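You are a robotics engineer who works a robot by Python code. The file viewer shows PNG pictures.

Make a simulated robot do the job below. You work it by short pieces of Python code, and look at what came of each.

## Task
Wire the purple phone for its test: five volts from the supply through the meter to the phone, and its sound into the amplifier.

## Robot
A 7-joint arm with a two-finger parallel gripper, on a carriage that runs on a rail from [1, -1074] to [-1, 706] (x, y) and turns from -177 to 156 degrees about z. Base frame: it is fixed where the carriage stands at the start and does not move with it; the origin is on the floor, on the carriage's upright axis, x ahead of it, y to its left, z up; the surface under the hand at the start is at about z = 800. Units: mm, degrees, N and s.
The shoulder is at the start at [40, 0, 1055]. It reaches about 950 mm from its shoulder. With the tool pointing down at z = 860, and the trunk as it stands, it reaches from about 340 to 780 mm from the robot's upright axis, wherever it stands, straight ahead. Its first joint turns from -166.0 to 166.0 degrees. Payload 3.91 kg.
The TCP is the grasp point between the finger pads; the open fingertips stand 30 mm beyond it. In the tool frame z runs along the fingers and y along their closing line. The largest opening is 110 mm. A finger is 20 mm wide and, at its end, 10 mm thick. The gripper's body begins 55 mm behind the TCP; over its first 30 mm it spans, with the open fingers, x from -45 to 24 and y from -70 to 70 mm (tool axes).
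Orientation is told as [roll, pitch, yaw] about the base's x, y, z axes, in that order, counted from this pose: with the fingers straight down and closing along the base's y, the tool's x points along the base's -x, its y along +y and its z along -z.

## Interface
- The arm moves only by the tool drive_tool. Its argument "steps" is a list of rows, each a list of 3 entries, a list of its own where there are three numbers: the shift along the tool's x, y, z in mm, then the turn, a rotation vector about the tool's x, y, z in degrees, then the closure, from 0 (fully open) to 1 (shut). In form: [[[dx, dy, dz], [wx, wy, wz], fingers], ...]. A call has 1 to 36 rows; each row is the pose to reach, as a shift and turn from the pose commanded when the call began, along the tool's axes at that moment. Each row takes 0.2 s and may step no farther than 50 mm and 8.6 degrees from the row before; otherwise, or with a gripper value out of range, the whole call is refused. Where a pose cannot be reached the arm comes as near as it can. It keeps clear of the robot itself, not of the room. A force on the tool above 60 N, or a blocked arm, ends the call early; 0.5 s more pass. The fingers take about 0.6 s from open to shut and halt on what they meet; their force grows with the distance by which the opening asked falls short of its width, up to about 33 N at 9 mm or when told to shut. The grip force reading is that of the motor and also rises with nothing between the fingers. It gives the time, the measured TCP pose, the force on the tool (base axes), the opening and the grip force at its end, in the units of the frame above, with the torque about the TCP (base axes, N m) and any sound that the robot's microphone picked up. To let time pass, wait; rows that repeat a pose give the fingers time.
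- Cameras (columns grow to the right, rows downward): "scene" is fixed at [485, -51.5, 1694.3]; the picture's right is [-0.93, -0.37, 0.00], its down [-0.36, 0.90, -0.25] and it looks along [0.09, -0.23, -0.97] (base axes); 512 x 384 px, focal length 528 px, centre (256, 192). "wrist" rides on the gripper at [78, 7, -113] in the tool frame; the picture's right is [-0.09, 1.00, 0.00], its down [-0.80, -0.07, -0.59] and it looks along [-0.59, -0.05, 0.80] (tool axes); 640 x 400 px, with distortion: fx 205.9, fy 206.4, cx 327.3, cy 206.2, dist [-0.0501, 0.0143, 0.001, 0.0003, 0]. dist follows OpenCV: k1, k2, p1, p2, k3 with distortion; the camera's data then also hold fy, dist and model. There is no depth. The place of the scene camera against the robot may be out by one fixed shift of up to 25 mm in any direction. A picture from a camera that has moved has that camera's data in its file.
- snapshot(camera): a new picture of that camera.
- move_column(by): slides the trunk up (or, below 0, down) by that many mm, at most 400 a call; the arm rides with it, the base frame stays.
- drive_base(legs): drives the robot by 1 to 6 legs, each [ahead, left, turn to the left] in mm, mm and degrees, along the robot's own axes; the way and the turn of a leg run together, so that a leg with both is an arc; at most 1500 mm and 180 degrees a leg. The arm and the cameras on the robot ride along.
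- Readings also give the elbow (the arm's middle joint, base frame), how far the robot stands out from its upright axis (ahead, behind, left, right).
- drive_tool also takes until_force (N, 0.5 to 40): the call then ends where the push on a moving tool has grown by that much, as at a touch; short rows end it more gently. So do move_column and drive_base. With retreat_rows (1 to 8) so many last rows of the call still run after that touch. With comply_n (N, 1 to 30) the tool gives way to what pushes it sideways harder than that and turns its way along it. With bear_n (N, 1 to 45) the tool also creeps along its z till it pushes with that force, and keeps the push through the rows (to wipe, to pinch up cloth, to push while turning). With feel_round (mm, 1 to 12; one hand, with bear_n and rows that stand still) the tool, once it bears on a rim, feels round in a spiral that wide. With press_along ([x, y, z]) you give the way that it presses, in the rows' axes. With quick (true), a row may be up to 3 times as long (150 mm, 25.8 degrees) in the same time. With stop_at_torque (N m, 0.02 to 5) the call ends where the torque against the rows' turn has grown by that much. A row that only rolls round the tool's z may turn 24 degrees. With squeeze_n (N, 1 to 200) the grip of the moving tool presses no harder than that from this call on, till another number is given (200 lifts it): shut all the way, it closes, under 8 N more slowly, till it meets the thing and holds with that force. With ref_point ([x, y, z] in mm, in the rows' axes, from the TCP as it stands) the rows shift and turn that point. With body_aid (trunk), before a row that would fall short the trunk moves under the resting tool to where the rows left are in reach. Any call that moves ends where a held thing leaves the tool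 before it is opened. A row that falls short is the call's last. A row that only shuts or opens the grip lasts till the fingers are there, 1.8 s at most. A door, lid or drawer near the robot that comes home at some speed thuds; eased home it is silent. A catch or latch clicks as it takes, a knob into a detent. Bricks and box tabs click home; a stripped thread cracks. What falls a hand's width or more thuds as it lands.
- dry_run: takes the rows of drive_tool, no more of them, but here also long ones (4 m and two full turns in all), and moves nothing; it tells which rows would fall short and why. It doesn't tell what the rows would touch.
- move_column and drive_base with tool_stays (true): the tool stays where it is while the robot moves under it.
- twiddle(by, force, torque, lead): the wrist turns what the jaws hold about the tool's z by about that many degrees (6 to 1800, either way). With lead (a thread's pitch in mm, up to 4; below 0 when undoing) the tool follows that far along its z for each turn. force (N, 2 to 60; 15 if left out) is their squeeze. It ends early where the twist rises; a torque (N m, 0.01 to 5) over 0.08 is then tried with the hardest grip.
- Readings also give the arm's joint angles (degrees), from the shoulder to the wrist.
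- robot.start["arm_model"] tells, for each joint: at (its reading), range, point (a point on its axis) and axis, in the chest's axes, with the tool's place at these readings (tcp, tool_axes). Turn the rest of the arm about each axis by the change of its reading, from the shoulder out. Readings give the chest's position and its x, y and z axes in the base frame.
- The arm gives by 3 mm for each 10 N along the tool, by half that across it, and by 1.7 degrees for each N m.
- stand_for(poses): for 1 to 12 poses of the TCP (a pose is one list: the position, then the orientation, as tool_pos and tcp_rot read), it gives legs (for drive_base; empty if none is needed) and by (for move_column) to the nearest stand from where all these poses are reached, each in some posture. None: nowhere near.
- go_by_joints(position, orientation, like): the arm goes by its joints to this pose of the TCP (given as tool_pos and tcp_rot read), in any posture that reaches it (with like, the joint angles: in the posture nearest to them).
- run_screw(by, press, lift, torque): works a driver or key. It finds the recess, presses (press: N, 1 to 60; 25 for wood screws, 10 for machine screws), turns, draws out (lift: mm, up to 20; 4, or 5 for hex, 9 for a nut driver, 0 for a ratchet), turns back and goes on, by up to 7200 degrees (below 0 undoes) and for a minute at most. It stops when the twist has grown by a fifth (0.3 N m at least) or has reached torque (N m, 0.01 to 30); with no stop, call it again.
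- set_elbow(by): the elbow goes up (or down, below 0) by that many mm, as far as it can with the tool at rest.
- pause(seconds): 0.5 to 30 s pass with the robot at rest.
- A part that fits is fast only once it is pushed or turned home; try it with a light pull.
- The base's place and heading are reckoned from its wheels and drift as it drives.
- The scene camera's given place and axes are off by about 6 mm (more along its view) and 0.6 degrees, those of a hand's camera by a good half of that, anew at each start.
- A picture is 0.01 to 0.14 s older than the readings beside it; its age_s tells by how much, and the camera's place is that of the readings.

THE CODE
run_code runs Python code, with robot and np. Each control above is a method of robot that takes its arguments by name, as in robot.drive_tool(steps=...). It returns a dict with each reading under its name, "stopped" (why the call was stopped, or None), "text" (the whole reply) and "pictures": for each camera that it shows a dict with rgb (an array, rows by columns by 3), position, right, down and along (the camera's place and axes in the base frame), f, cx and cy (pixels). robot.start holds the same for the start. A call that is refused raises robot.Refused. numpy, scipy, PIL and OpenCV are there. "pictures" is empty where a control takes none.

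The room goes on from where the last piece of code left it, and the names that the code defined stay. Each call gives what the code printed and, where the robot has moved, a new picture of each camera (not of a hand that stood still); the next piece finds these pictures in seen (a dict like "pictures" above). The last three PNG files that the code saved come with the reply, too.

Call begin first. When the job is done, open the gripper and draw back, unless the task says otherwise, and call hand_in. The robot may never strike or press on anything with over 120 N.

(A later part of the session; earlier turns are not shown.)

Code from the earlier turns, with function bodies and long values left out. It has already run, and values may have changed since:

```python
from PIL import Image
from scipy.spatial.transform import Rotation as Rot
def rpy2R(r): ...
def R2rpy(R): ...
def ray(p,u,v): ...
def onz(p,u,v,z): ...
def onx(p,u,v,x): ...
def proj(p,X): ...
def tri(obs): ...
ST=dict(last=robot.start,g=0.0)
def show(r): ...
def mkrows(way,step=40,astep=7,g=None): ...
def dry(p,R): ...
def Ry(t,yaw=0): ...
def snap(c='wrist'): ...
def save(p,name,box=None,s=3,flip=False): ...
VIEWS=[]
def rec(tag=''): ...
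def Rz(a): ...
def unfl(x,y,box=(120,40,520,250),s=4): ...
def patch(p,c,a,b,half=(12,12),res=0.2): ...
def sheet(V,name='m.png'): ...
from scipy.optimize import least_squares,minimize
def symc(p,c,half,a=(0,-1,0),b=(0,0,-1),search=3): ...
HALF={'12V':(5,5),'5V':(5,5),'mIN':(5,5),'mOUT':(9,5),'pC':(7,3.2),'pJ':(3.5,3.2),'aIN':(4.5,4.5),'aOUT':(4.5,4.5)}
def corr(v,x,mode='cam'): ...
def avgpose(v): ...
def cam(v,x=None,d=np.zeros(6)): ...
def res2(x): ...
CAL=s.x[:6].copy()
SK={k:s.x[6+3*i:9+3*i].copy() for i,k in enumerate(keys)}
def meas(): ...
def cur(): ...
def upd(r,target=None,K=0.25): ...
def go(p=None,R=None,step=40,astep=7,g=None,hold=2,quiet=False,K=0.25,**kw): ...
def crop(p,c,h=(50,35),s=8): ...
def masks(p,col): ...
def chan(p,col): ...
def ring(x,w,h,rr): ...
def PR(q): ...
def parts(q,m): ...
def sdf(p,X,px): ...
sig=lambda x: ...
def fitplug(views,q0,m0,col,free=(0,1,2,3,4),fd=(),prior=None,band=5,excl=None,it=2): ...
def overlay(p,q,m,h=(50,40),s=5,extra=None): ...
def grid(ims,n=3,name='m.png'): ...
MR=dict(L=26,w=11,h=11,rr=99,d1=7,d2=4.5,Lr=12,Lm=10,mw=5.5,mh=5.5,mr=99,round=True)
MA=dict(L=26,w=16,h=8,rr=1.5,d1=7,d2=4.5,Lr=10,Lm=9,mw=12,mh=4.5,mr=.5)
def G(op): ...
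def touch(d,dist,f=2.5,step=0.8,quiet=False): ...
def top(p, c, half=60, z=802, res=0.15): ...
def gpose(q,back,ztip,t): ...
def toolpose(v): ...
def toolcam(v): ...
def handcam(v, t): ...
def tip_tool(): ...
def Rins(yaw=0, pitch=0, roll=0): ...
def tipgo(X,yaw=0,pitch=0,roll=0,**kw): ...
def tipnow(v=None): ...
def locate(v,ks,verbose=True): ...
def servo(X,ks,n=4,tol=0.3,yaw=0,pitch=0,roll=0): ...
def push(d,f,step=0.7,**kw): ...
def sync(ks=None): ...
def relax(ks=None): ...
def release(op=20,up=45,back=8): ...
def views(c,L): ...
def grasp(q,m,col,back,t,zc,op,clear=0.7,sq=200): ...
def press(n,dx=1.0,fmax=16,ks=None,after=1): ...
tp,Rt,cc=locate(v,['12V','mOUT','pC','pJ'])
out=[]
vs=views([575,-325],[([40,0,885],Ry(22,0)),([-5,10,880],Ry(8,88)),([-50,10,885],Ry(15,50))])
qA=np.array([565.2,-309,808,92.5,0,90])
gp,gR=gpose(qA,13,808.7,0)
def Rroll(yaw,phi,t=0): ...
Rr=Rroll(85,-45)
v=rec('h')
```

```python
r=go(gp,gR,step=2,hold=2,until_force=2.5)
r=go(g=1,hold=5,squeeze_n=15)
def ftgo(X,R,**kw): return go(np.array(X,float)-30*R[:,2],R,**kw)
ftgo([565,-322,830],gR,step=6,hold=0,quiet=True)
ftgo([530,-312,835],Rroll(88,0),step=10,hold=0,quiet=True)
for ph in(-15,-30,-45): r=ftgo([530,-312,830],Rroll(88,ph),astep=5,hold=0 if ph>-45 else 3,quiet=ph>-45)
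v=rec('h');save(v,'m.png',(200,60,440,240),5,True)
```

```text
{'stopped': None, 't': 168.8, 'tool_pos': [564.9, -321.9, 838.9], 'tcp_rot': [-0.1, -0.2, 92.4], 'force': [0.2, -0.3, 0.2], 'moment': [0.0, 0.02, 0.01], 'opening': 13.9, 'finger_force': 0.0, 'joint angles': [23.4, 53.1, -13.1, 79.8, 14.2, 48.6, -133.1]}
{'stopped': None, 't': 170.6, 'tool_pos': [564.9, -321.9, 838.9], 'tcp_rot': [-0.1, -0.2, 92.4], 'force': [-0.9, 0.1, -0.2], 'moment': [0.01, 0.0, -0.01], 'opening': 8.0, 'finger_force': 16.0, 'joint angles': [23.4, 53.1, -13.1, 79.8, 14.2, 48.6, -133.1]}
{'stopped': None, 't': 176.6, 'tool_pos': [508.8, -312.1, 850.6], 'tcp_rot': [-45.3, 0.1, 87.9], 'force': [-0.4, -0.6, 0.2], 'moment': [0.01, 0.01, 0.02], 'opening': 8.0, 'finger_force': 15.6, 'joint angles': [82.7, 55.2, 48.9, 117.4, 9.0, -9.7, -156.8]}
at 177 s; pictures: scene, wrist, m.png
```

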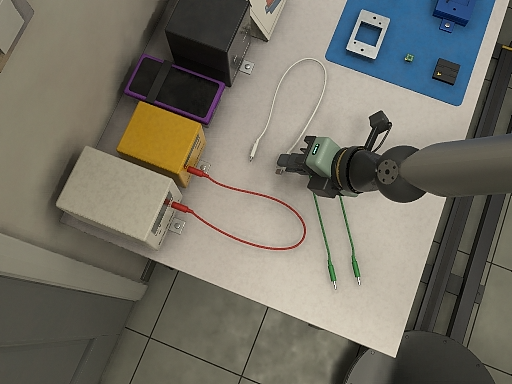

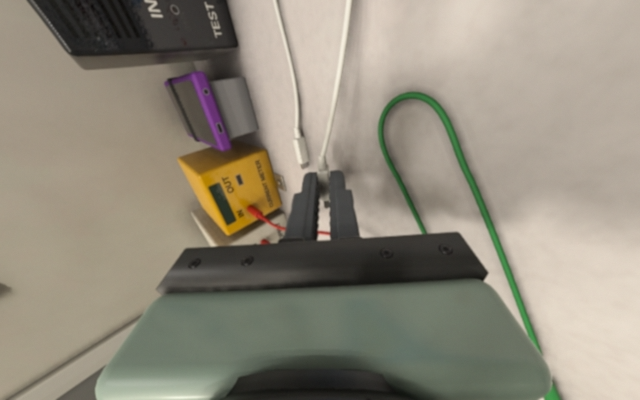

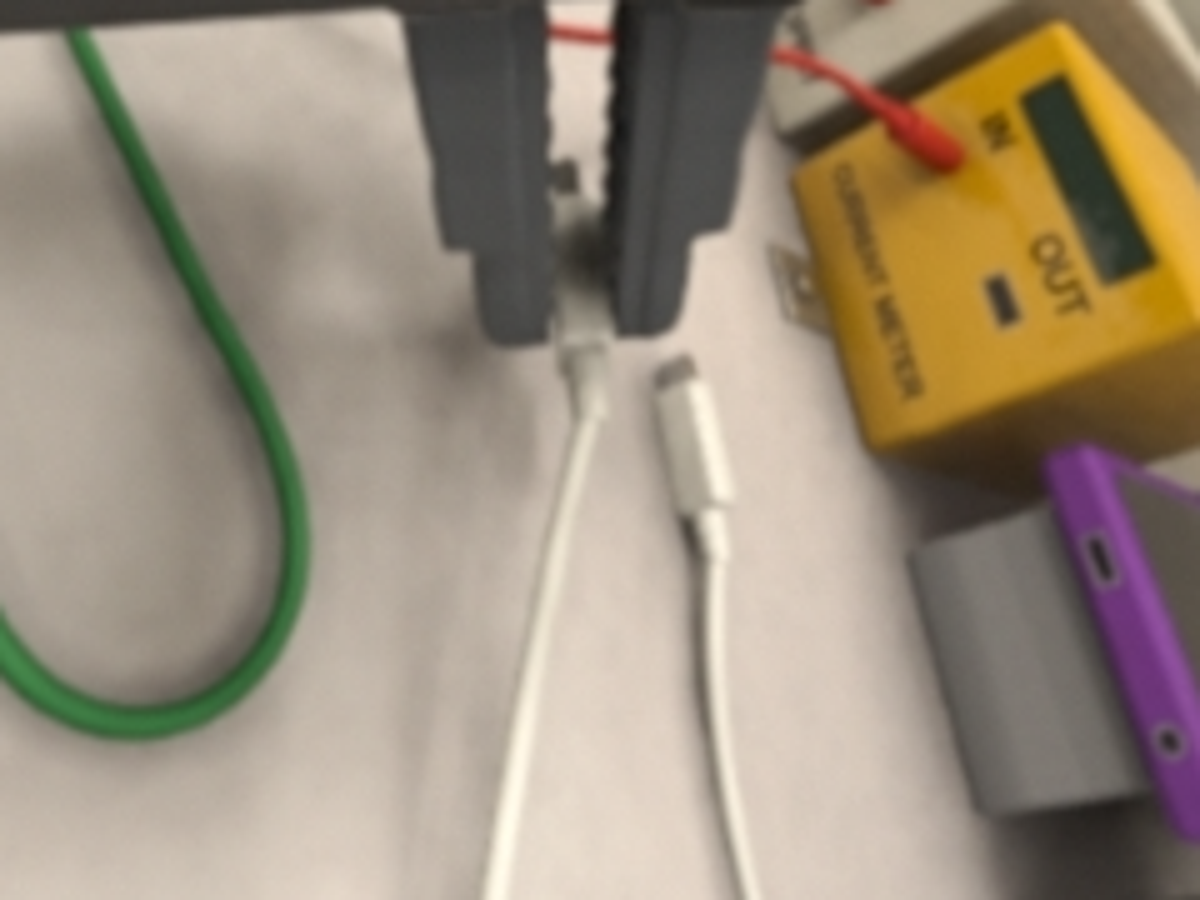

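```python
print(ST['last']['elbow'])
Rr=Rroll(88,-45)
ftgo([530,-312,815],Rr,step=4,hold=1,quiet=True)
r=ftgo([530,-312,807],Rr,step=0.8,hold=1,until_force=2.5)
p,R=cur();print('ft',p+30*R[:,2])
go(p+[0,0,1.2],R,hold=1,quiet=True)
p,R=cur()
r=go(p+[1.5,0,2.3],R,g=G(14),hold=3,squeeze_n=200)
v=rec('h');save(v,'m0.png',(260,120,390,230),6,True)
p,R=cur()
r=go(p+[-14,0,2],R,step=2,hold=1,until_force=4,quiet=True)
r=go(p+[-25,0,30],R,step=8,hold=2)
v=rec('h');save(v,'m.png',(240,80,400,230),6,True)
```

```text
[111.5, -319.7, 1253.3]
{'stopped': "stopped in row 8: the force on the tool changed by as much as was asked; the commanded pose now lies on the row's line, as far along as the tool got", 't': 180.0, 'tool_pos': [508.3, -311.8, 831.0], 'tcp_rot': [-45.3, 0.1, 87.9], 'force': [-0.2, -0.1, 0.4], 'moment': [-0.01, 0.01, 0.01], 'opening': 8.0, 'finger_force': 16.5, 'joint angles': [81.0, 56.5, 46.2, 116.9, -0.4, -11.0, -148.0]}
ft [ 529.61 -312.62  809.9 ]
{'stopped': None, 't': 181.4, 'tool_pos': [510.6, -311.2, 834.1], 'tcp_rot': [-45.1, 0.1, 88.0], 'force': [0.1, 0.3, 0.0], 'moment': [-0.02, 0.0, 0.01], 'opening': 14.0, 'finger_force': 0.0, 'joint angles': [80.7, 56.0, 46.2, 116.9, -0.2, -10.8, -147.7]}
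{'stopped': None, 't': 184.8, 'tool_pos': [485.1, -311.0, 864.8], 'tcp_rot': [-45.2, 0.1, 88.0], 'force': [1.2, -0.6, 0.4], 'moment': [0.0, 0.03, 0.04], 'opening': 14.0, 'finger_force': 0.1, 'joint angles': [85.9, 51.5, 49.3, 121.0, -1.5, -8.8, -145.9]}
at 185 s; pictures: scene, wrist, m0.png, m.png
```

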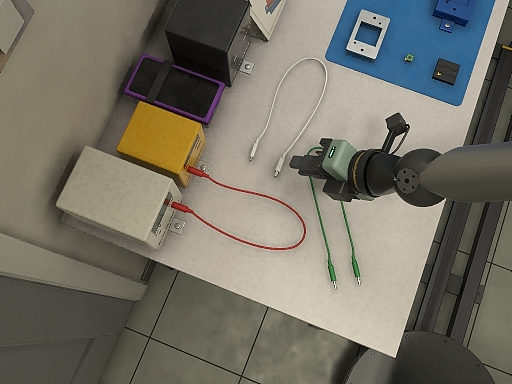

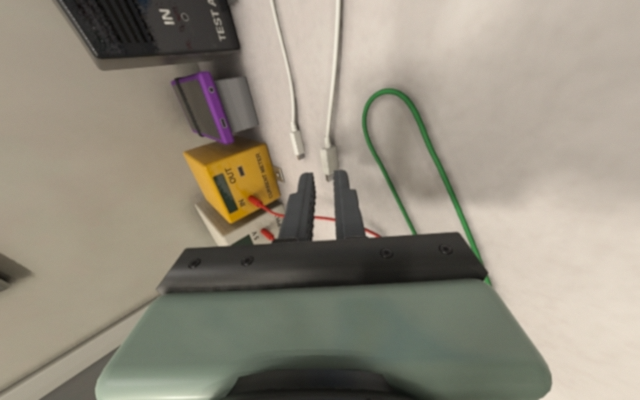

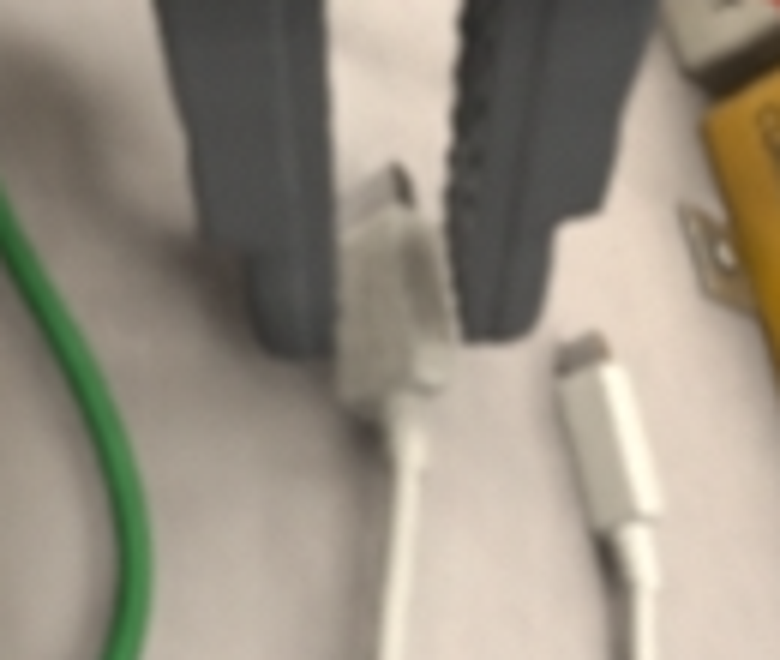

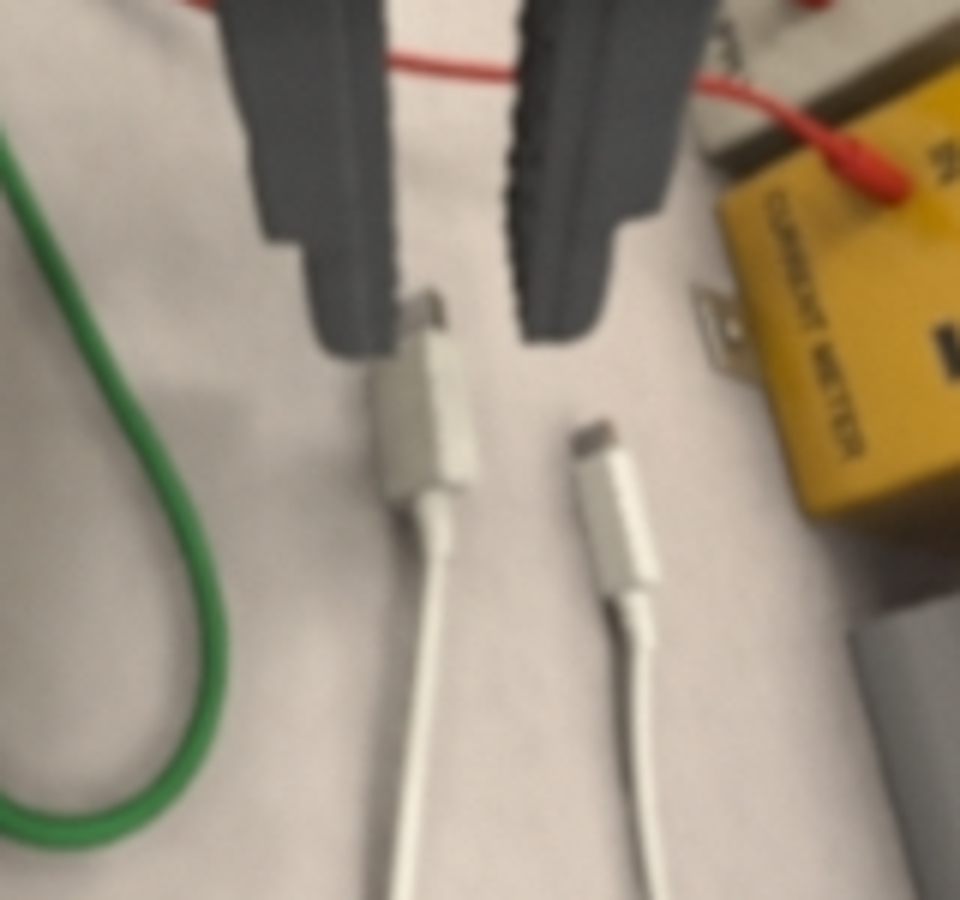

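```python
p,R=cur()
ftgo([520,-315,860],Rroll(88,-25),astep=5,hold=0,quiet=True)
r=ftgo([535,-305,845],Rroll(88,0),astep=5,g=G(60),hold=3)
print(r['elbow'])
v=cam(rec('h'));Image.fromarray(top(v,[555,-322],45,812,0.12)).save('m.png')
```

```text
{'stopped': None, 't': 187.9, 'tool_pos': [535.8, -305.6, 876.2], 'tcp_rot': [0.3, -0.2, 88.2], 'force': [0.2, 0.2, -0.8], 'moment': [0.01, 0.03, 0.02], 'opening': 60.1, 'finger_force': 0.2, 'joint angles': [34.3, 44.7, 3.9, 88.2, -3.7, 47.5, -117.3]}
[282.2, -165.6, 1296.3]
at 188 s; pictures: scene, wrist, m.png
```

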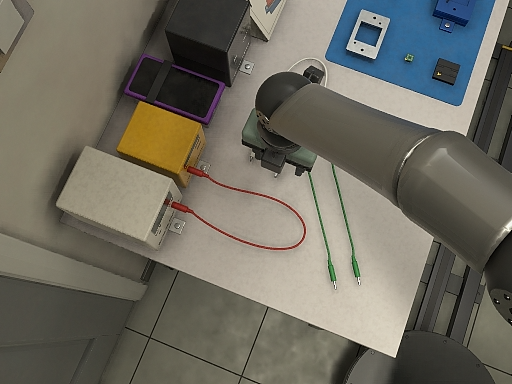

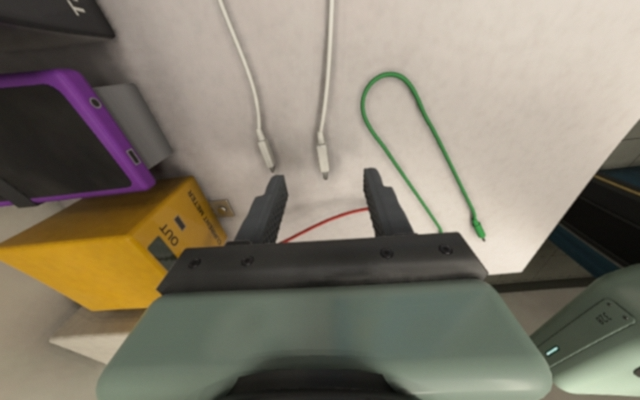

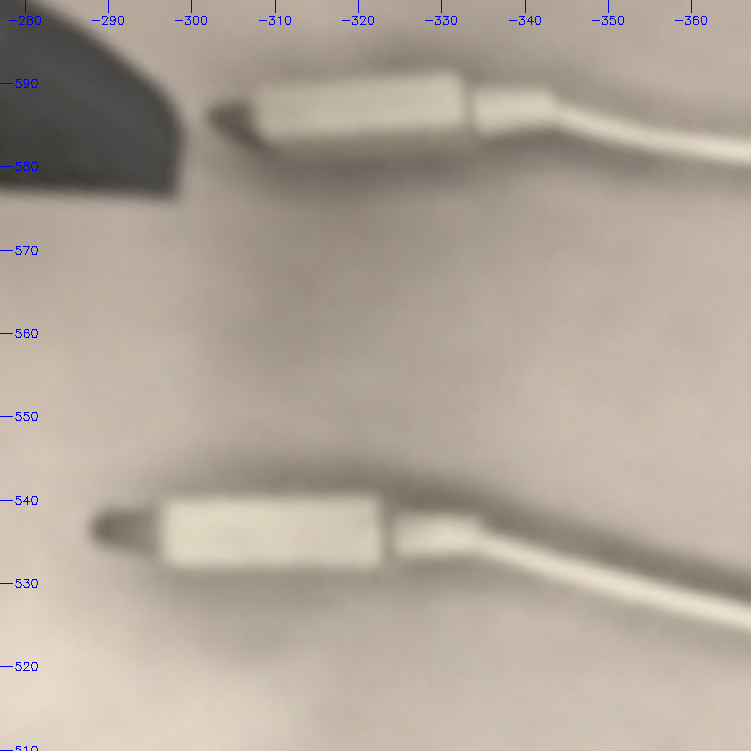

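```python
Rv=Rroll(90,0)
ftgo([556,-311,830],Rv,g=G(0.5),hold=3,quiet=True)
ftgo([554,-311,812.5],Rv,step=3,hold=2,until_force=3,quiet=True)
ims=[]
def cr(v,box=(285,135,385,225),s=4): return np.array(Image.fromarray(v['rgb']).crop(box).resize(((box[2]-box[0])*s,(box[3]-box[1])*s),Image.BICUBIC))[::-1,::-1]
for x,z in [(550,812.5),(547,812.5),(544,812.5),(541,812.5),(538,812.5),(535,812),(532,811.5)]:
    r=ftgo([x,-311,z],Rv,step=1,hold=2,until_force=4,quiet=True);print(r['force'],end=' ')
    ims.append(cr(rec('t')))
    if r['stopped']:break
p,R=cur();go(p+[0,0,20],step=4,hold=3,quiet=True);ims.append(cr(rec('t')))
grid(ims,4)
```

```text
[-0.4, 0.7, 0.7] [-1.0, 0.5, 0.1] [0.7, 0.7, 0.0] [0.4, 0.3, -0.8] [-0.4, 0.4, 0.3] [-0.3, 0.0, 0.9] [-0.9, -0.3, 0.5]
at 202 s; pictures: scene, wrist, m.png
```

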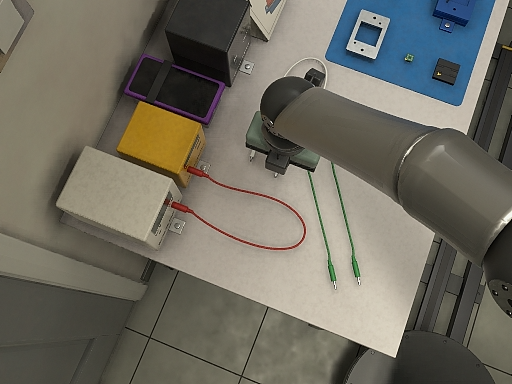

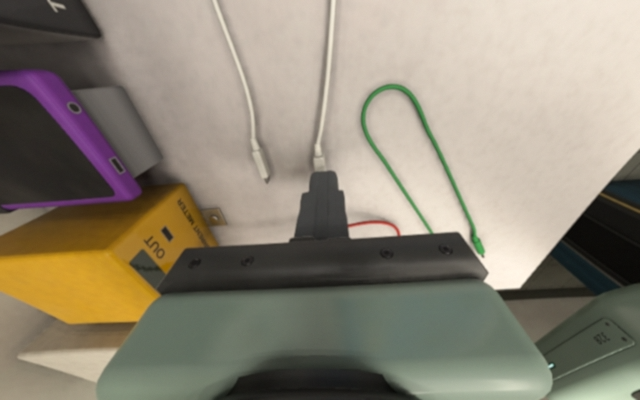

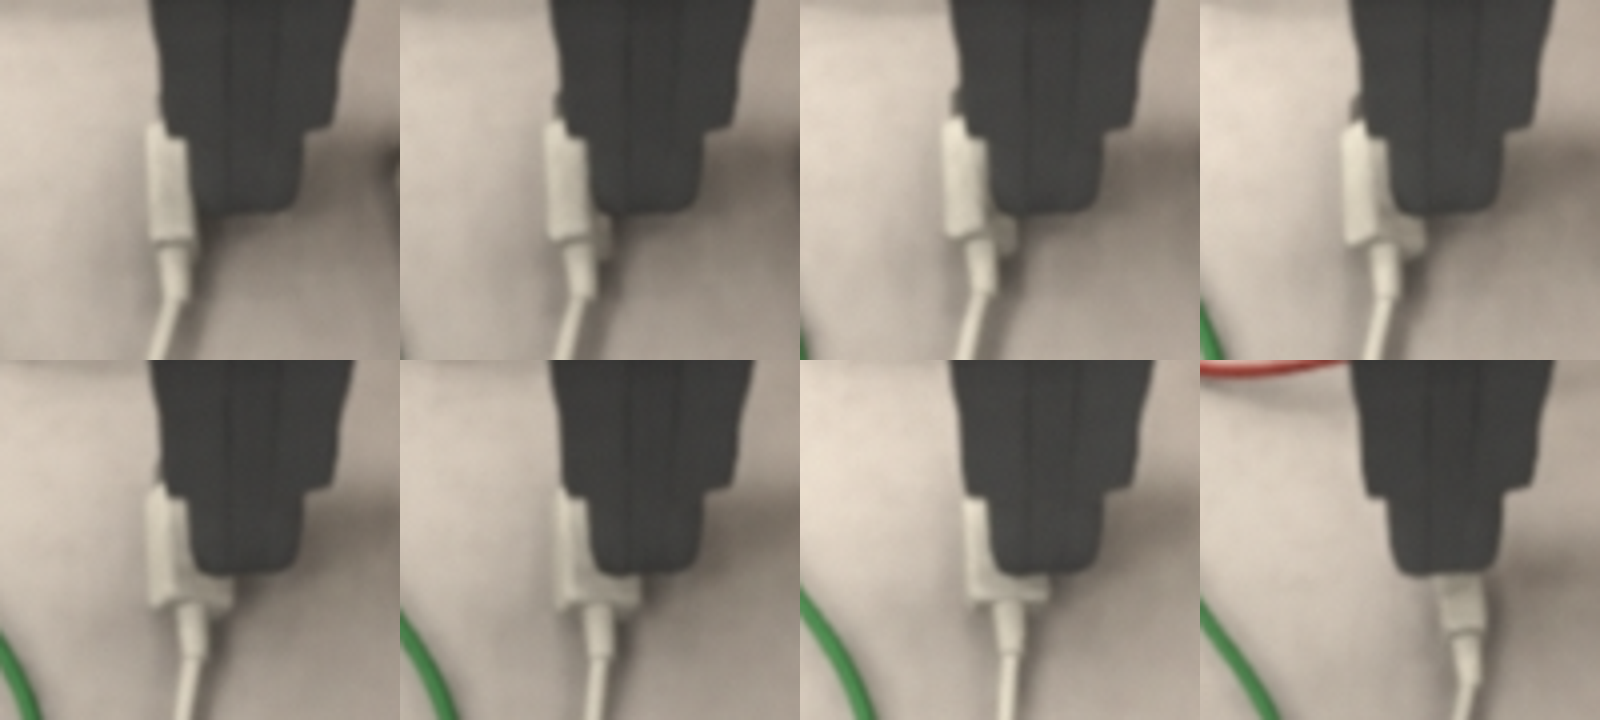

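```python
ftgo([519,-311,832],Rv,hold=3,quiet=True)
v=cam(rec('h'));Image.fromarray(top(v,[545,-322],45,812,0.2)).save('m0.png')
ftgo([516,-311,812.5],Rv,step=3,hold=2,until_force=3,quiet=True)
ims=[]
for x,z in [(523,812.5),(528,812.5),(533,812.5),(537,812),(541,811),(543,809.5),(543,808.3)]:
    r=ftgo([x,-311,z],Rv,step=1,hold=2,until_force=4,quiet=True);print(r['force'],end=' ')
    ims.append(cr(rec('t')))
    if r['stopped']:break
robot.pause(seconds=5)
p,R=cur();go(p+[0,0,20],step=1.5,hold=3,quiet=True);ims.append(cr(rec('t')))
grid(ims,4)
```

```text
[1.0, -0.1, -0.1] [0.4, 1.1, -0.8] [-0.3, -0.3, 0.0] [0.2, -0.1, 0.8] [-0.5, 0.0, 0.2] [-0.2, -1.0, 0.0] [0.7, -0.1, 0.2]
at 224 s; pictures: scene, wrist, m0.png, m.png
```

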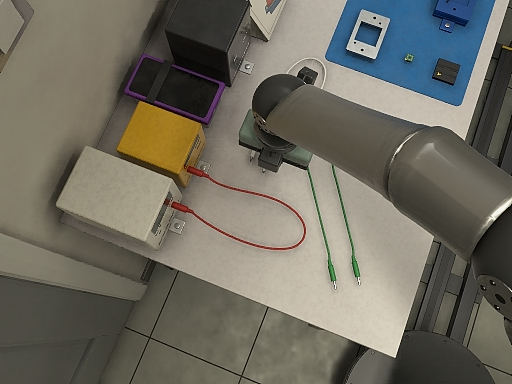

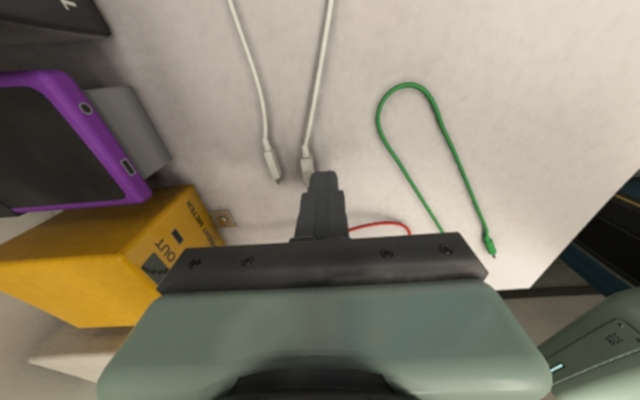

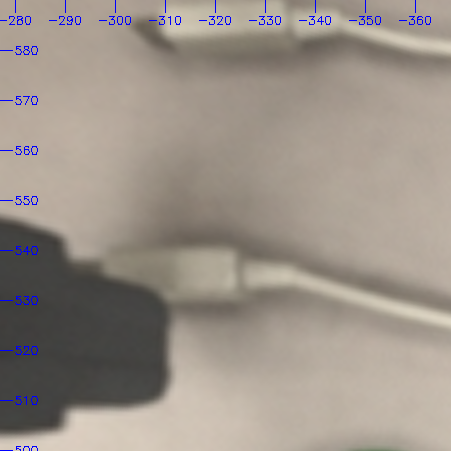

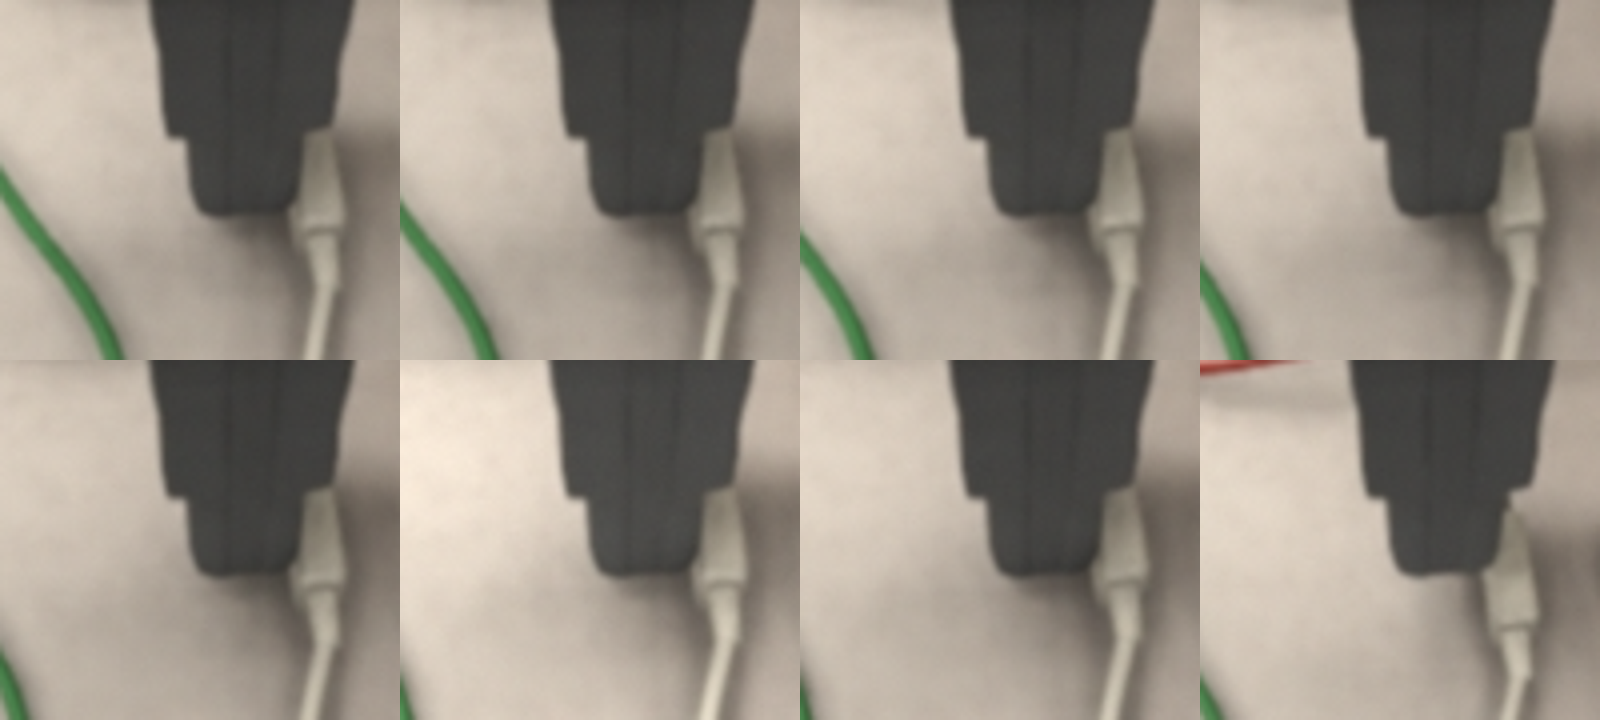

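```python
ftgo([545,-330,880],Rroll(90,0),g=G(50),quiet=True)
ftgo([545,-330,880],Rroll(0,0),quiet=True,hold=0)
r=ftgo([560,-345,840],Rroll(-90,0),hold=3)
v=cam(rec('h'));Image.fromarray(top(v,[565,-325],45,810,0.12)).save('m.png')
h=toolcam(VIEWS[-1])
for nm,(u,vv),x in[('housing L',(180,250),24),('housing R',(462,233),24),('housing L2',(157,291),24),('housing R2',(487,276),24),('green L',(98,385),24),('green R',(551,378),24),('green L',(98,385),30)]:
    print(nm,onx(h,u,vv,x))
```

```text
{'stopped': None, 't': 231.5, 'tool_pos': [560.4, -345.1, 869.7], 'tcp_rot': [-0.1, 0.0, -90.0], 'force': [-0.1, -1.0, 0.1], 'moment': [0.01, 0.06, 0.02], 'opening': 50.5, 'finger_force': 0.0, 'joint angles': [13.3, 55.7, -34.6, 77.3, 33.9, 57.5, 35.5]}
housing L [ 24.   -54.55 -58.26]
housing R [ 24.    54.97 -58.15]
housing L2 [ 24.   -51.89 -76.25]
housing R2 [ 24.    53.11 -76.51]
green L [  24.    -49.54 -100.13]
green R [  24.     51.35 -100.66]
green L [  30.    -43.25 -101.45]
at 232 s; pictures: scene, wrist, m.png
```

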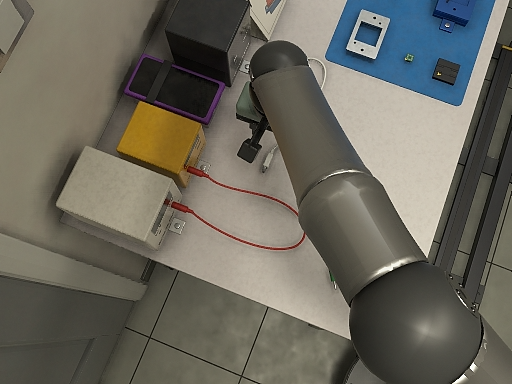

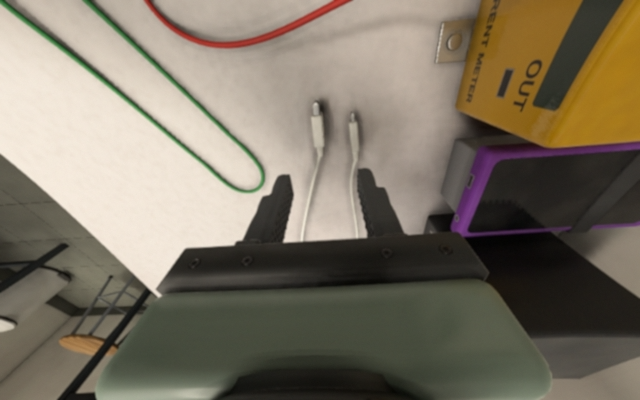

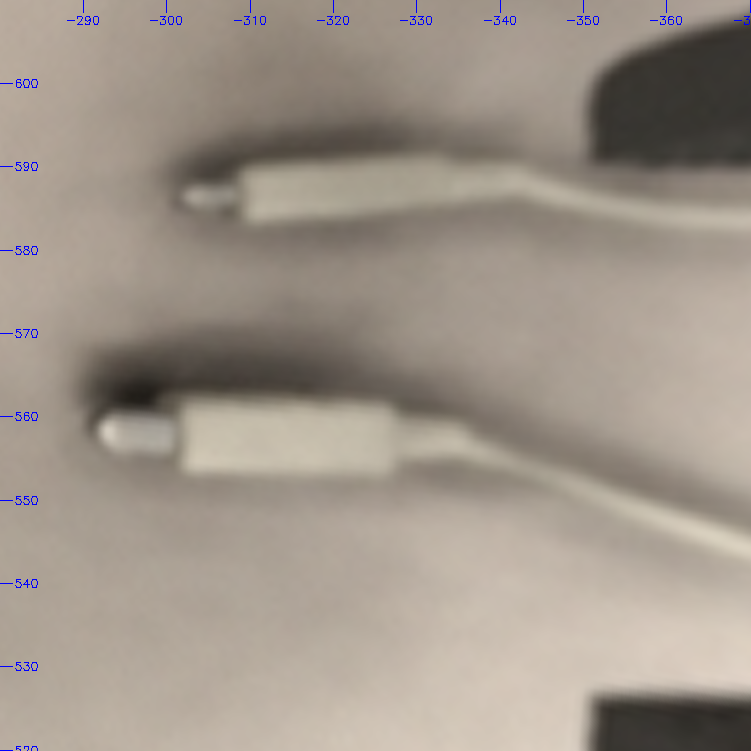

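```python
ftgo([500,-320,950],Rroll(-90,0),quiet=True,hold=0)
ftgo([480,-300,1000],Rroll(0,0,15),quiet=True)
poses=[]
for y in(-283,-347):
    R=Rroll(0,83,15);p=np.array([654,y,850])-30*R[:,2];poses.append(list(map(float,np.r_[p,R2rpy(R)])));print(poses[-1])
    dry(p,R)
r=robot.stand_for(poses=poses);print(r['text'])
```

```text
[646.2354286469243, -311.7617788496254, 853.5315023868377, 83.2362710578861, -1.8075294174527914, -14.893178273192598]
would fall short: row 3 (row 3: the arm is stretched; short by 26.0 mm and 9.0 degrees; no clear posture reaches the last pose from here; it does with the tool turned by [0.0, -4.0, -30.0] degrees about the base axes; with body_aid the robot looks for a place from which the rows are in reach)
[646.2354286469243, -375.7617788496254, 853.5315023868377, 83.2362710578861, -1.8075294174527914, -14.893178273192598]
would fall short: row 3 (row 3: the arm is stretched; short by 61.0 mm and 20.0 degrees; no clear posture reaches the last pose from here; with body_aid the robot looks for a place from which the rows are in reach)
legs: [[0.3, -374.3, 0.0]]
by: -100.0
at 236 s; pictures: scene, wrist
```

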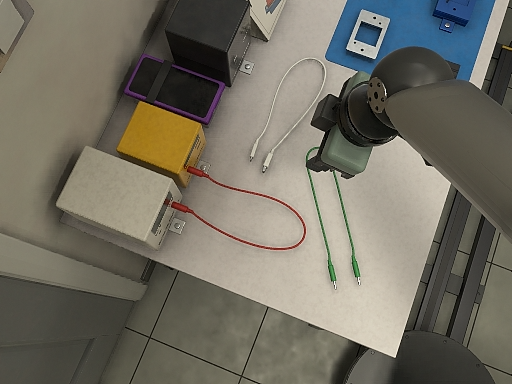

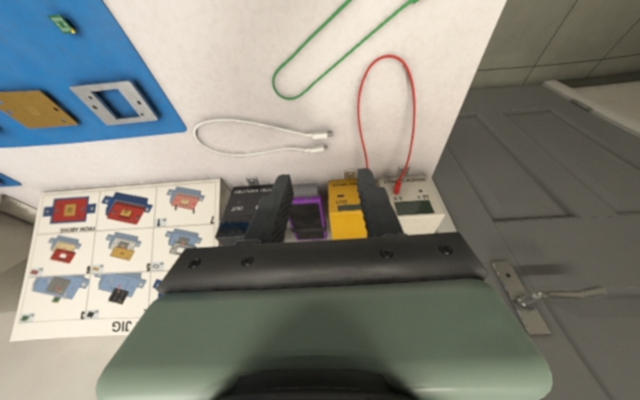

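```python
AM=robot.start['arm_model']
def fk(q,chest=(0,0,1055.)):
    pts=[np.array(p,float) for p in AM['point']];ax=[np.array(a,float)/np.linalg.norm(a) for a in AM['axis']]
    R=np.eye(3);t=np.zeros(3);out=[]
    for i in range(7):
        P=R@pts[i]+t;A=R@ax[i];out.append(P+chest)
        Q=Rot.from_rotvec(A*np.radians(q[i]-AM['at'][i])).as_matrix()
        R=Q@R;t=Q@(t-P)+P
    return R@np.array(AM['tcp'])+t+chest,R@np.array(AM['tool_axes']).T,np.array(out)
l=ST['last'];print(fk(l['joint angles'])[0],l['tool_pos'],l['joint angles'])
rng=np.array(AM['range'])
def ik(p,R,chest,q0):
    def rs(q):
        a,B,_=fk(q,chest);return np.r_[a-p,Rot.from_matrix(R.T@B).as_rotvec()*300,(q-q0)*0.01]
    s=least_squares(rs,np.clip(q0,rng[:,0]+1,rng[:,1]-1),bounds=(rng[:,0],rng[:,1]));return s.x,np.linalg.norm(s.fun[:6])
for by in(-380,-450,-520):
  for cz in(1055,980):
    for y in(-283,-347):
        R=Rroll(0,83,15);p=np.array([654,y,850])-30*R[:,2]
        q,e=ik(p,R,np.array([0,by,cz]),np.array([10,50,0,80,-80,70,0.]));o=fk(q,np.array([0,by,cz]))[2]
        print(by,cz,y,q.round(0),round(e,1),'elbow',o[3].round(0),'wrist',o[5].round(0))
```

```text
[ 472.74 -299.18 1030.  ] [473.6, -299.9, 1028.8] [23.5, 20.7, -18.1, 104.4, 22.2, 46.3, -54.4]
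-380 1055 -283 [ 56. 107.  83.  86. -17.  43.  -7.] 0.0 elbow [ 271. -661.  940.] wrist [ 593. -508.  878.]
-380 1055 -347 [ 60. 104.  80.  81. -12.  51. -11.] 0.0 elbow [ 257. -679.  958.] wrist [ 593. -572.  878.]
-380 980 -283 [ 57. 101.  86.  90. -17.  42.   0.] 0.0 elbow [ 273. -674.  908.] wrist [ 593. -508.  878.]
-380 980 -347 [ 61.  98.  84.  86. -11.  49.  -5.] 0.0 elbow [ 254. -691.  924.] wrist [ 593. -572.  878.]
-450 1055 -283 [ 51. 109.  85.  88. -23.  36.  -2.] 0.0 elbow [ 293. -705.  925.] wrist [ 593. -508.  878.]
-450 1055 -347 [ 56. 107.  83.  86. -18.  43.  -6.] 0.0 elbow [ 273. -729.  939.] wrist [ 593. -572.  878.]
-450 980 -283 [ 52. 103.  88.  93. -23.  34.   6.] 0.0 elbow [ 299. -718.  895.] wrist [ 593. -508.  878.]
-450 980 -347 [ 57. 101.  86.  90. -17.  41.   1.] 0.0 elbow [ 275. -742.  906.] wrist [ 593. -572.  878.]
-520 1055 -283 [ 45. 111.  86.  89. -28.  29.   3.] 0.0 elbow [ 318. -741.  915.] wrist [ 593. -508.  878.]
-520 1055 -347 [ 51. 110.  85.  88. -24.  35.  -2.] 0.0 elbow [ 295. -772.  924.] wrist [ 593. -572.  878.]
-520 980 -283 [ 45. 104.  89.  93. -28.  27.  11.] 0.0 elbow [ 328. -754.  889.] wrist [ 593. -508.  878.]
-520 980 -347 [ 51. 103.  88.  93. -23.  33.   6.] 0.0 elbow [ 301. -785.  894.] wrist [ 593. -572.  878.]
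at 236 s; pictures: none, as the robot has not moved
```

```python
def ik2(p,R,chest,q3,q0):
    def rs(q):
        a,B,_=fk(q,chest);return np.r_[a-p,Rot.from_matrix(R.T@B).as_rotvec()*300,(q[2]-q3)]
    s=least_squares(rs,np.clip(q0,rng[:,0]+1,rng[:,1]-1),bounds=(rng[:,0],rng[:,1]));return s.x,np.linalg.norm(s.fun)
for by in(-380,-480,-580):
  for q3 in(0,30):
    for y in(-283,-347):
        R=Rroll(0,83,15);p=np.array([654,y,850])-30*R[:,2];ch=np.array([0,by,1055])
        q,e=ik2(p,R,ch,q3,np.array([10,60,q3,80,70,80,-60.]));o=fk(q,ch)[2]
        print(by,q3,y,q.round(0),round(e,1),'elbow',o[3].round(0),'wrist',o[5].round(0))
```

```text
-380 0 -283 [ 13.  66.   0.  86.  89.  83. -63.] 0.0 elbow [ 393. -462. 1176.] wrist [ 593. -508.  878.]
-380 0 -347 [ 19.  68.   0.  81.  83.  86. -60.] 0.0 elbow [ 385. -500. 1165.] wrist [ 593. -572.  878.]
-380 30 -283 [ 33.  71.  30.  86.  66.  63. -58.] 0.0 elbow [ 359. -567. 1148.] wrist [ 593. -508.  878.]
-380 30 -347 [ 38.  72.  30.  81.  59.  68. -54.] 0.0 elbow [ 343. -597. 1138.] wrist [ 593. -572.  878.]
-480 0 -283 [  3.  65.   0.  89.  98.  79. -65.] 0.0 elbow [ 399. -498. 1183.] wrist [ 593. -508.  878.]
-480 0 -347 [  9.  65.   0.  87.  92.  81. -64.] 0.0 elbow [ 396. -539. 1179.] wrist [ 593. -572.  878.]
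-480 30 -283 [ 24.  70.  30.  89.  77.  57. -64.] 0.0 elbow [ 384. -612. 1154.] wrist [ 593. -508.  878.]
-480 30 -347 [ 30.  70.  30.  87.  69.  61. -61.] 0.0 elbow [ 369. -649. 1151.] wrist [ 593. -572.  878.]
-580 0 -283 [ -7.  65.   0.  88. 107.  74. -66.] 0.0 elbow [ 397. -534. 1181.] wrist [ 593. -508.  878.]
-580 0 -347 [ -1.  65.   0.  89. 101.  77. -66.] 0.0 elbow [ 400. -575. 1183.] wrist [ 593. -572.  878.]
-580 30 -283 [ 13.  70.  30.  88.  88.  53. -69.] 0.0 elbow [ 403. -647. 1153.] wrist [ 593. -508.  878.]
-580 30 -347 [ 20.  70.  30.  89.  81.  56. -66.] 0.0 elbow [ 392. -690. 1155.] wrist [ 593. -572.  878.]
at 236 s; pictures: none, as the robot has not moved
```

```python
ftgo([470,-100,1020],Rroll(0,0,15),quiet=True)
r=robot.drive_base(legs=[[0,-450,0]]);upd(r);print(r['text'])
go([560,-380,950],Ry(30),g=G(110),quiet=False)
v=rec('o');c=cam(v)
Image.fromarray(np.hstack([patch(c,SK[k],[0,-1,0],[0,0,-1],(15,15),0.15) for k in SK])).save('m.png')
```

```text
t: 240.6
tool_pos: [463.1, -549.6, 1049.9]
tcp_rot: [-0.2, -15.0, 0.0]
force: [-0.4, 0.4, 0.3]
moment: [0.05, -0.01, 0.01]
opening: 50.5
finger_force: 0.1
joint angles: [2.3, 4.9, -13.5, 121.5, 7.8, 39.5, -20.8]
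elbow: [108.9, -462.6, 1428.4]
trunk travel left (down, up): [-499.0, 91.0]
robot x, y, heading: [-4.0, -450.7, 0.3]
stands out: [490.0, 209.0, 1366.0, 834.0]
chest position: [0.4, -449.3, 1054.8]
chest axes: [[1.0, 0.0016, 0.0], [-0.0016, 1.0, -0.0001], [0.0, 0.0001, 1.0]]
{'stopped': None, 't': 242.4, 'tool_pos': [559.1, -379.6, 949.5], 'tcp_rot': [0.0, -29.7, 0.1], 'force': [0.0, 0.0, -0.3], 'moment': [0.01, -0.04, 0.01], 'opening': 109.6, 'finger_force': 0.0, 'joint angles': [-21.3, 22.4, -13.9, 121.3, 3.7, 7.5, 6.3]}
at 242 s; pictures: scene, wrist, m.png
```

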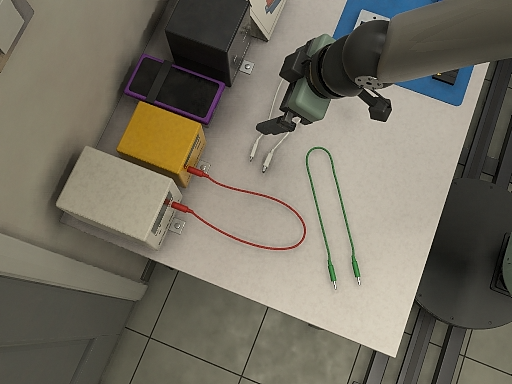

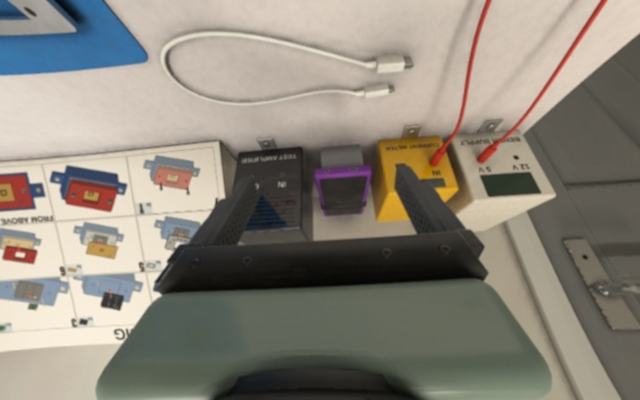

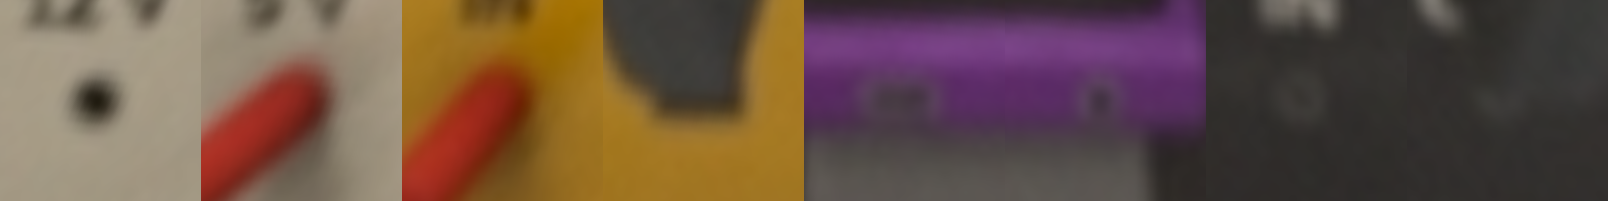

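```python
V2=[]
for p,R in [([610,-310,905],Ry(22,0)),([615,-420,900],Ry(22,0)),([600,-400,905],Ry(22,25)),([600,-330,905],Ry(20,-25))]:
    go(p,R,quiet=True,hold=3);V2.append(rec('re'));print(ST['last']['joint angles'])
OB2=[]
for i,v in enumerate(V2):
    c=cam(v)
    for k in ['12V','mOUT','pC','pJ','aIN','aOUT']:
        uv0=proj(c,SK[k])
        if not(10<uv0[0]<630 and 5<uv0[1]<235):continue
        uv,cost,d=symc(c,SK[k],HALF[k],search=2.25)
        if cost<0.2 and np.abs(d).max()<3.5: OB2.append((k,i,uv));print(i,k,round(cost,2),d)
def mv(x,X): return Rz(x[3])@(X-[670,-350,850])+[670,-350,850]+x[:3]
def res3(x):
    D=x[4:].reshape(-1,6);cs=[cam(v,CAL,D[i]) for i,v in enumerate(V2)]
    return np.concatenate([(proj(cs[i],mv(x,SK[k]))-uv)/0.1 for k,i,uv in OB2]+[(D/[.45,.45,.45,.06,.06,.06]).ravel()])
s=least_squares(res3,np.zeros(4+6*len(V2)),loss='soft_l1',f_scale=2);print(s.x[:4],np.sqrt(np.mean(s.fun**2)))
SKold=dict(SK);SK={k:mv(s.x,X) for k,X in SK.items()};YAW0=s.x[3];print(SK)
```

```text
[-26.6, 35.6, -14.1, 104.7, 5.7, 19.1, 11.8]
[-8.2, 34.3, -5.9, 107.3, 6.3, 16.9, -1.6]
[9.3, 33.4, 14.2, 108.9, 3.0, 18.2, -26.3]
[-37.6, 38.8, -27.9, 102.8, 8.1, 26.9, 35.9]
0 12V 0.0 [1.15 0.19]
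0 mOUT 0.0 [0.87 0.07]
0 aIN 0.18 [ 0.43 -0.25]
0 aOUT 0.1 [ 0.99 -0.21]
1 12V 0.0 [ 2.41 -0.08]
1 mOUT 0.01 [ 1.36 -0.19]
1 pJ 0.14 [ 0.45 -0.04]
1 aIN 0.12 [ 0.19 -0.44]
1 aOUT 0.03 [ 0.01 -0.3 ]
2 12V 0.01 [-0.27  0.19]
2 mOUT 0.0 [-0.36  0.03]
2 aIN 0.16 [-0.48 -0.08]
2 aOUT 0.02 [-0.46  0.05]
3 12V 0.02 [ 0.53 -0.72]
3 aOUT 0.09 [ 0.31 -0.57]
[ 0.36 -0.18 -0.06 -0.03] 0.7418224465320823
{'12V': array([ 670.36, -127.54,  849.93]), '5V': array([ 670.38, -175.34,  849.89]), 'mIN': array([ 670.37, -239.19,  849.76]), 'mOUT': array([ 670.44, -283.04,  849.67]), 'pC': array([ 670.32, -347.05,  849.67]), 'pJ': array([ 670.5 , -383.18,  849.57]), 'aIN': array([ 670.52, -445.2 ,  849.53]), 'aOUT': array([ 670.48, -489.3 ,  849.45])}
at 249 s; pictures: scene, wrist
```

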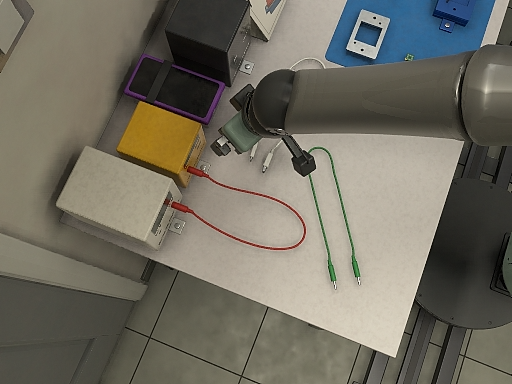

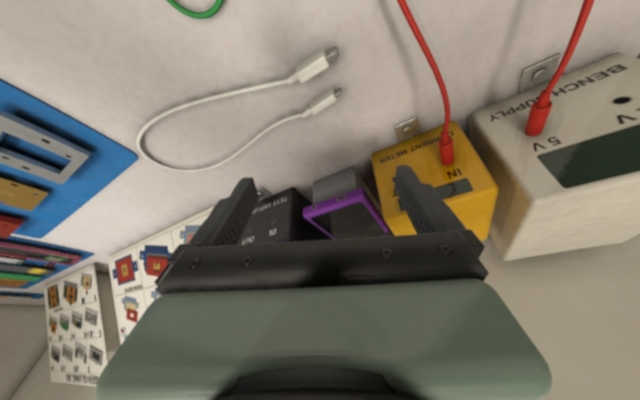

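```python
go([500,-360,900],Ry(0,0),quiet=True,g=G(40))
v=cam(rec('g'));Image.fromarray(top(v,[460,-350],70,802,0.2)).save('m.png')
```

```text
at 250 s; pictures: scene, wrist, m.png
```

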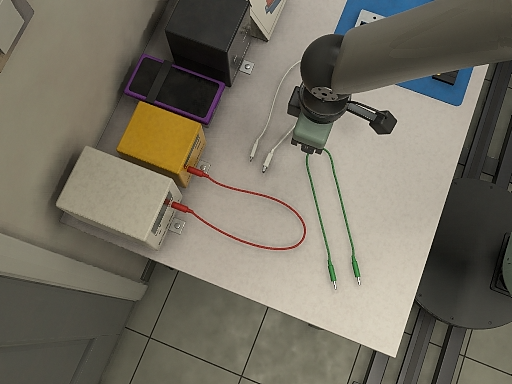

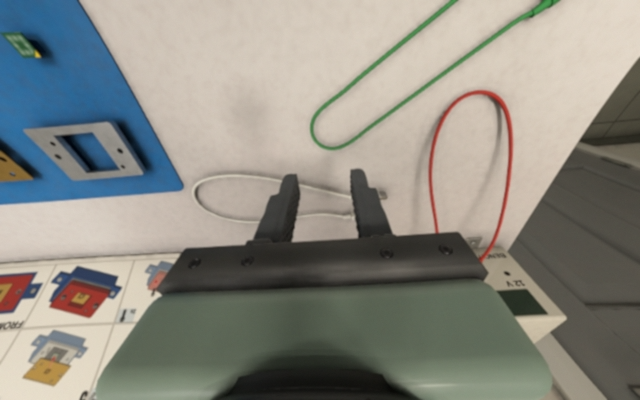

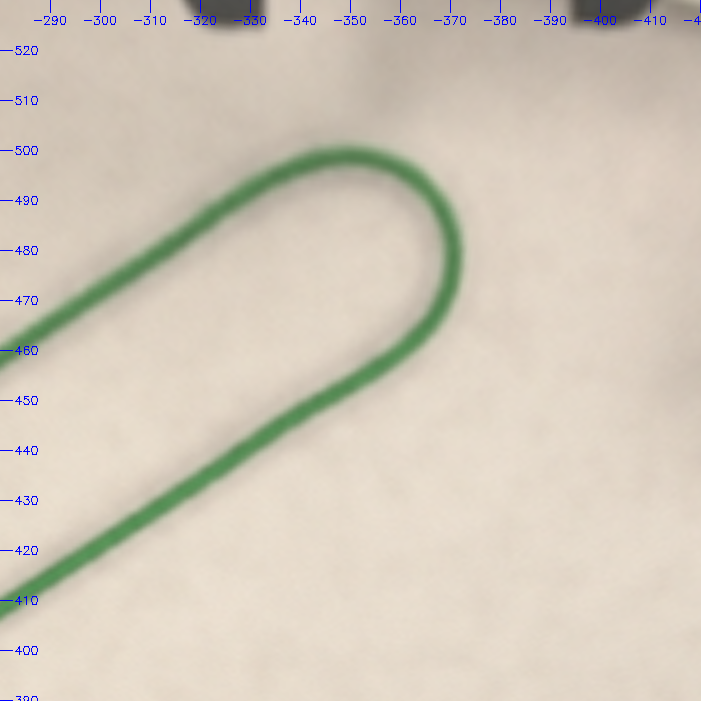

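```python
Rg=Ry(0,33)
ftgo([490.5,-365.5,825],Rg,g=G(18),quiet=True)
r=ftgo([490.5,-365.5,800.7],Rg,step=2.5,hold=2,until_force=3,quiet=True)
r=go(g=G(5.5),hold=3,quiet=True)
r=go(g=1,hold=4,squeeze_n=4)
ftgo([490.5,-365.5,808],Rg,step=4,hold=0,quiet=True)
ftgo([430,-405,808],Ry(0,15),step=12,hold=0,quiet=True)
ftgo([365,-425,808],Ry(0,0),step=12,hold=0,quiet=True)
r=ftgo([365,-425,802],Ry(0,0),step=3,hold=1,quiet=True)
r=go(g=G(16),hold=3,squeeze_n=200)
ftgo([365,-425,850],Ry(0,0),step=12,hold=0,quiet=True)
r=ftgo([470,-420,920],Ry(0,40),g=G(50))
```

```text
{'stopped': None, 't': 257.0, 'tool_pos': [491.5, -366.3, 830.4], 'tcp_rot': [-0.1, 0.0, 33.0], 'force': [-0.9, 0.4, -0.8], 'moment': [0.0, 0.01, -0.01], 'opening': 3.0, 'finger_force': 5.8, 'joint angles': [-12.5, 36.7, -2.4, 115.5, 3.2, 27.8, -25.2]}
{'stopped': None, 't': 263.3, 'tool_pos': [364.4, -426.2, 831.7], 'tcp_rot': [0.0, 0.0, 0.0], 'force': [0.8, -0.5, 0.3], 'moment': [0.0, -0.03, 0.01], 'opening': 16.3, 'finger_force': 0.1, 'joint angles': [-11.4, 26.7, -7.7, 139.7, 14.0, 14.2, -8.9]}
{'stopped': None, 't': 266.5, 'tool_pos': [470.3, -420.0, 950.0], 'tcp_rot': [0.1, 0.3, 40.2], 'force': [-0.3, -0.2, 0.0], 'moment': [0.03, 0.01, 0.01], 'opening': 50.2, 'finger_force': 0.0, 'joint angles': [-7.6, 19.9, -4.3, 118.5, 2.1, 41.9, -38.2]}
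at 266 s; pictures: scene, wrist
```

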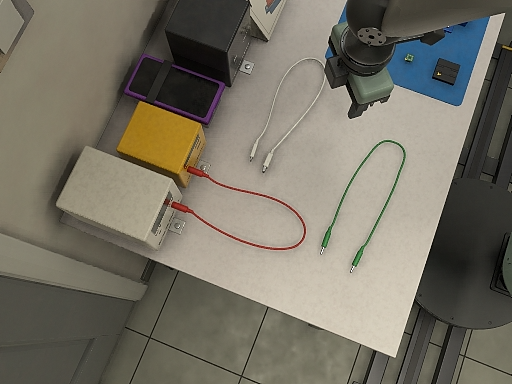

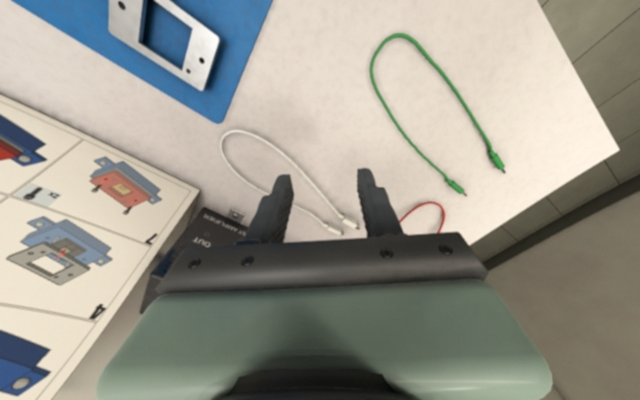

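```python
go([580,-510,900],Ry(0,0),quiet=True,g=G(60))
v=cam(rec('g'));Image.fromarray(top(v,[555,-510],70,802,0.2)).save('m.png')
```

```text
at 268 s; pictures: scene, wrist, m.png
```

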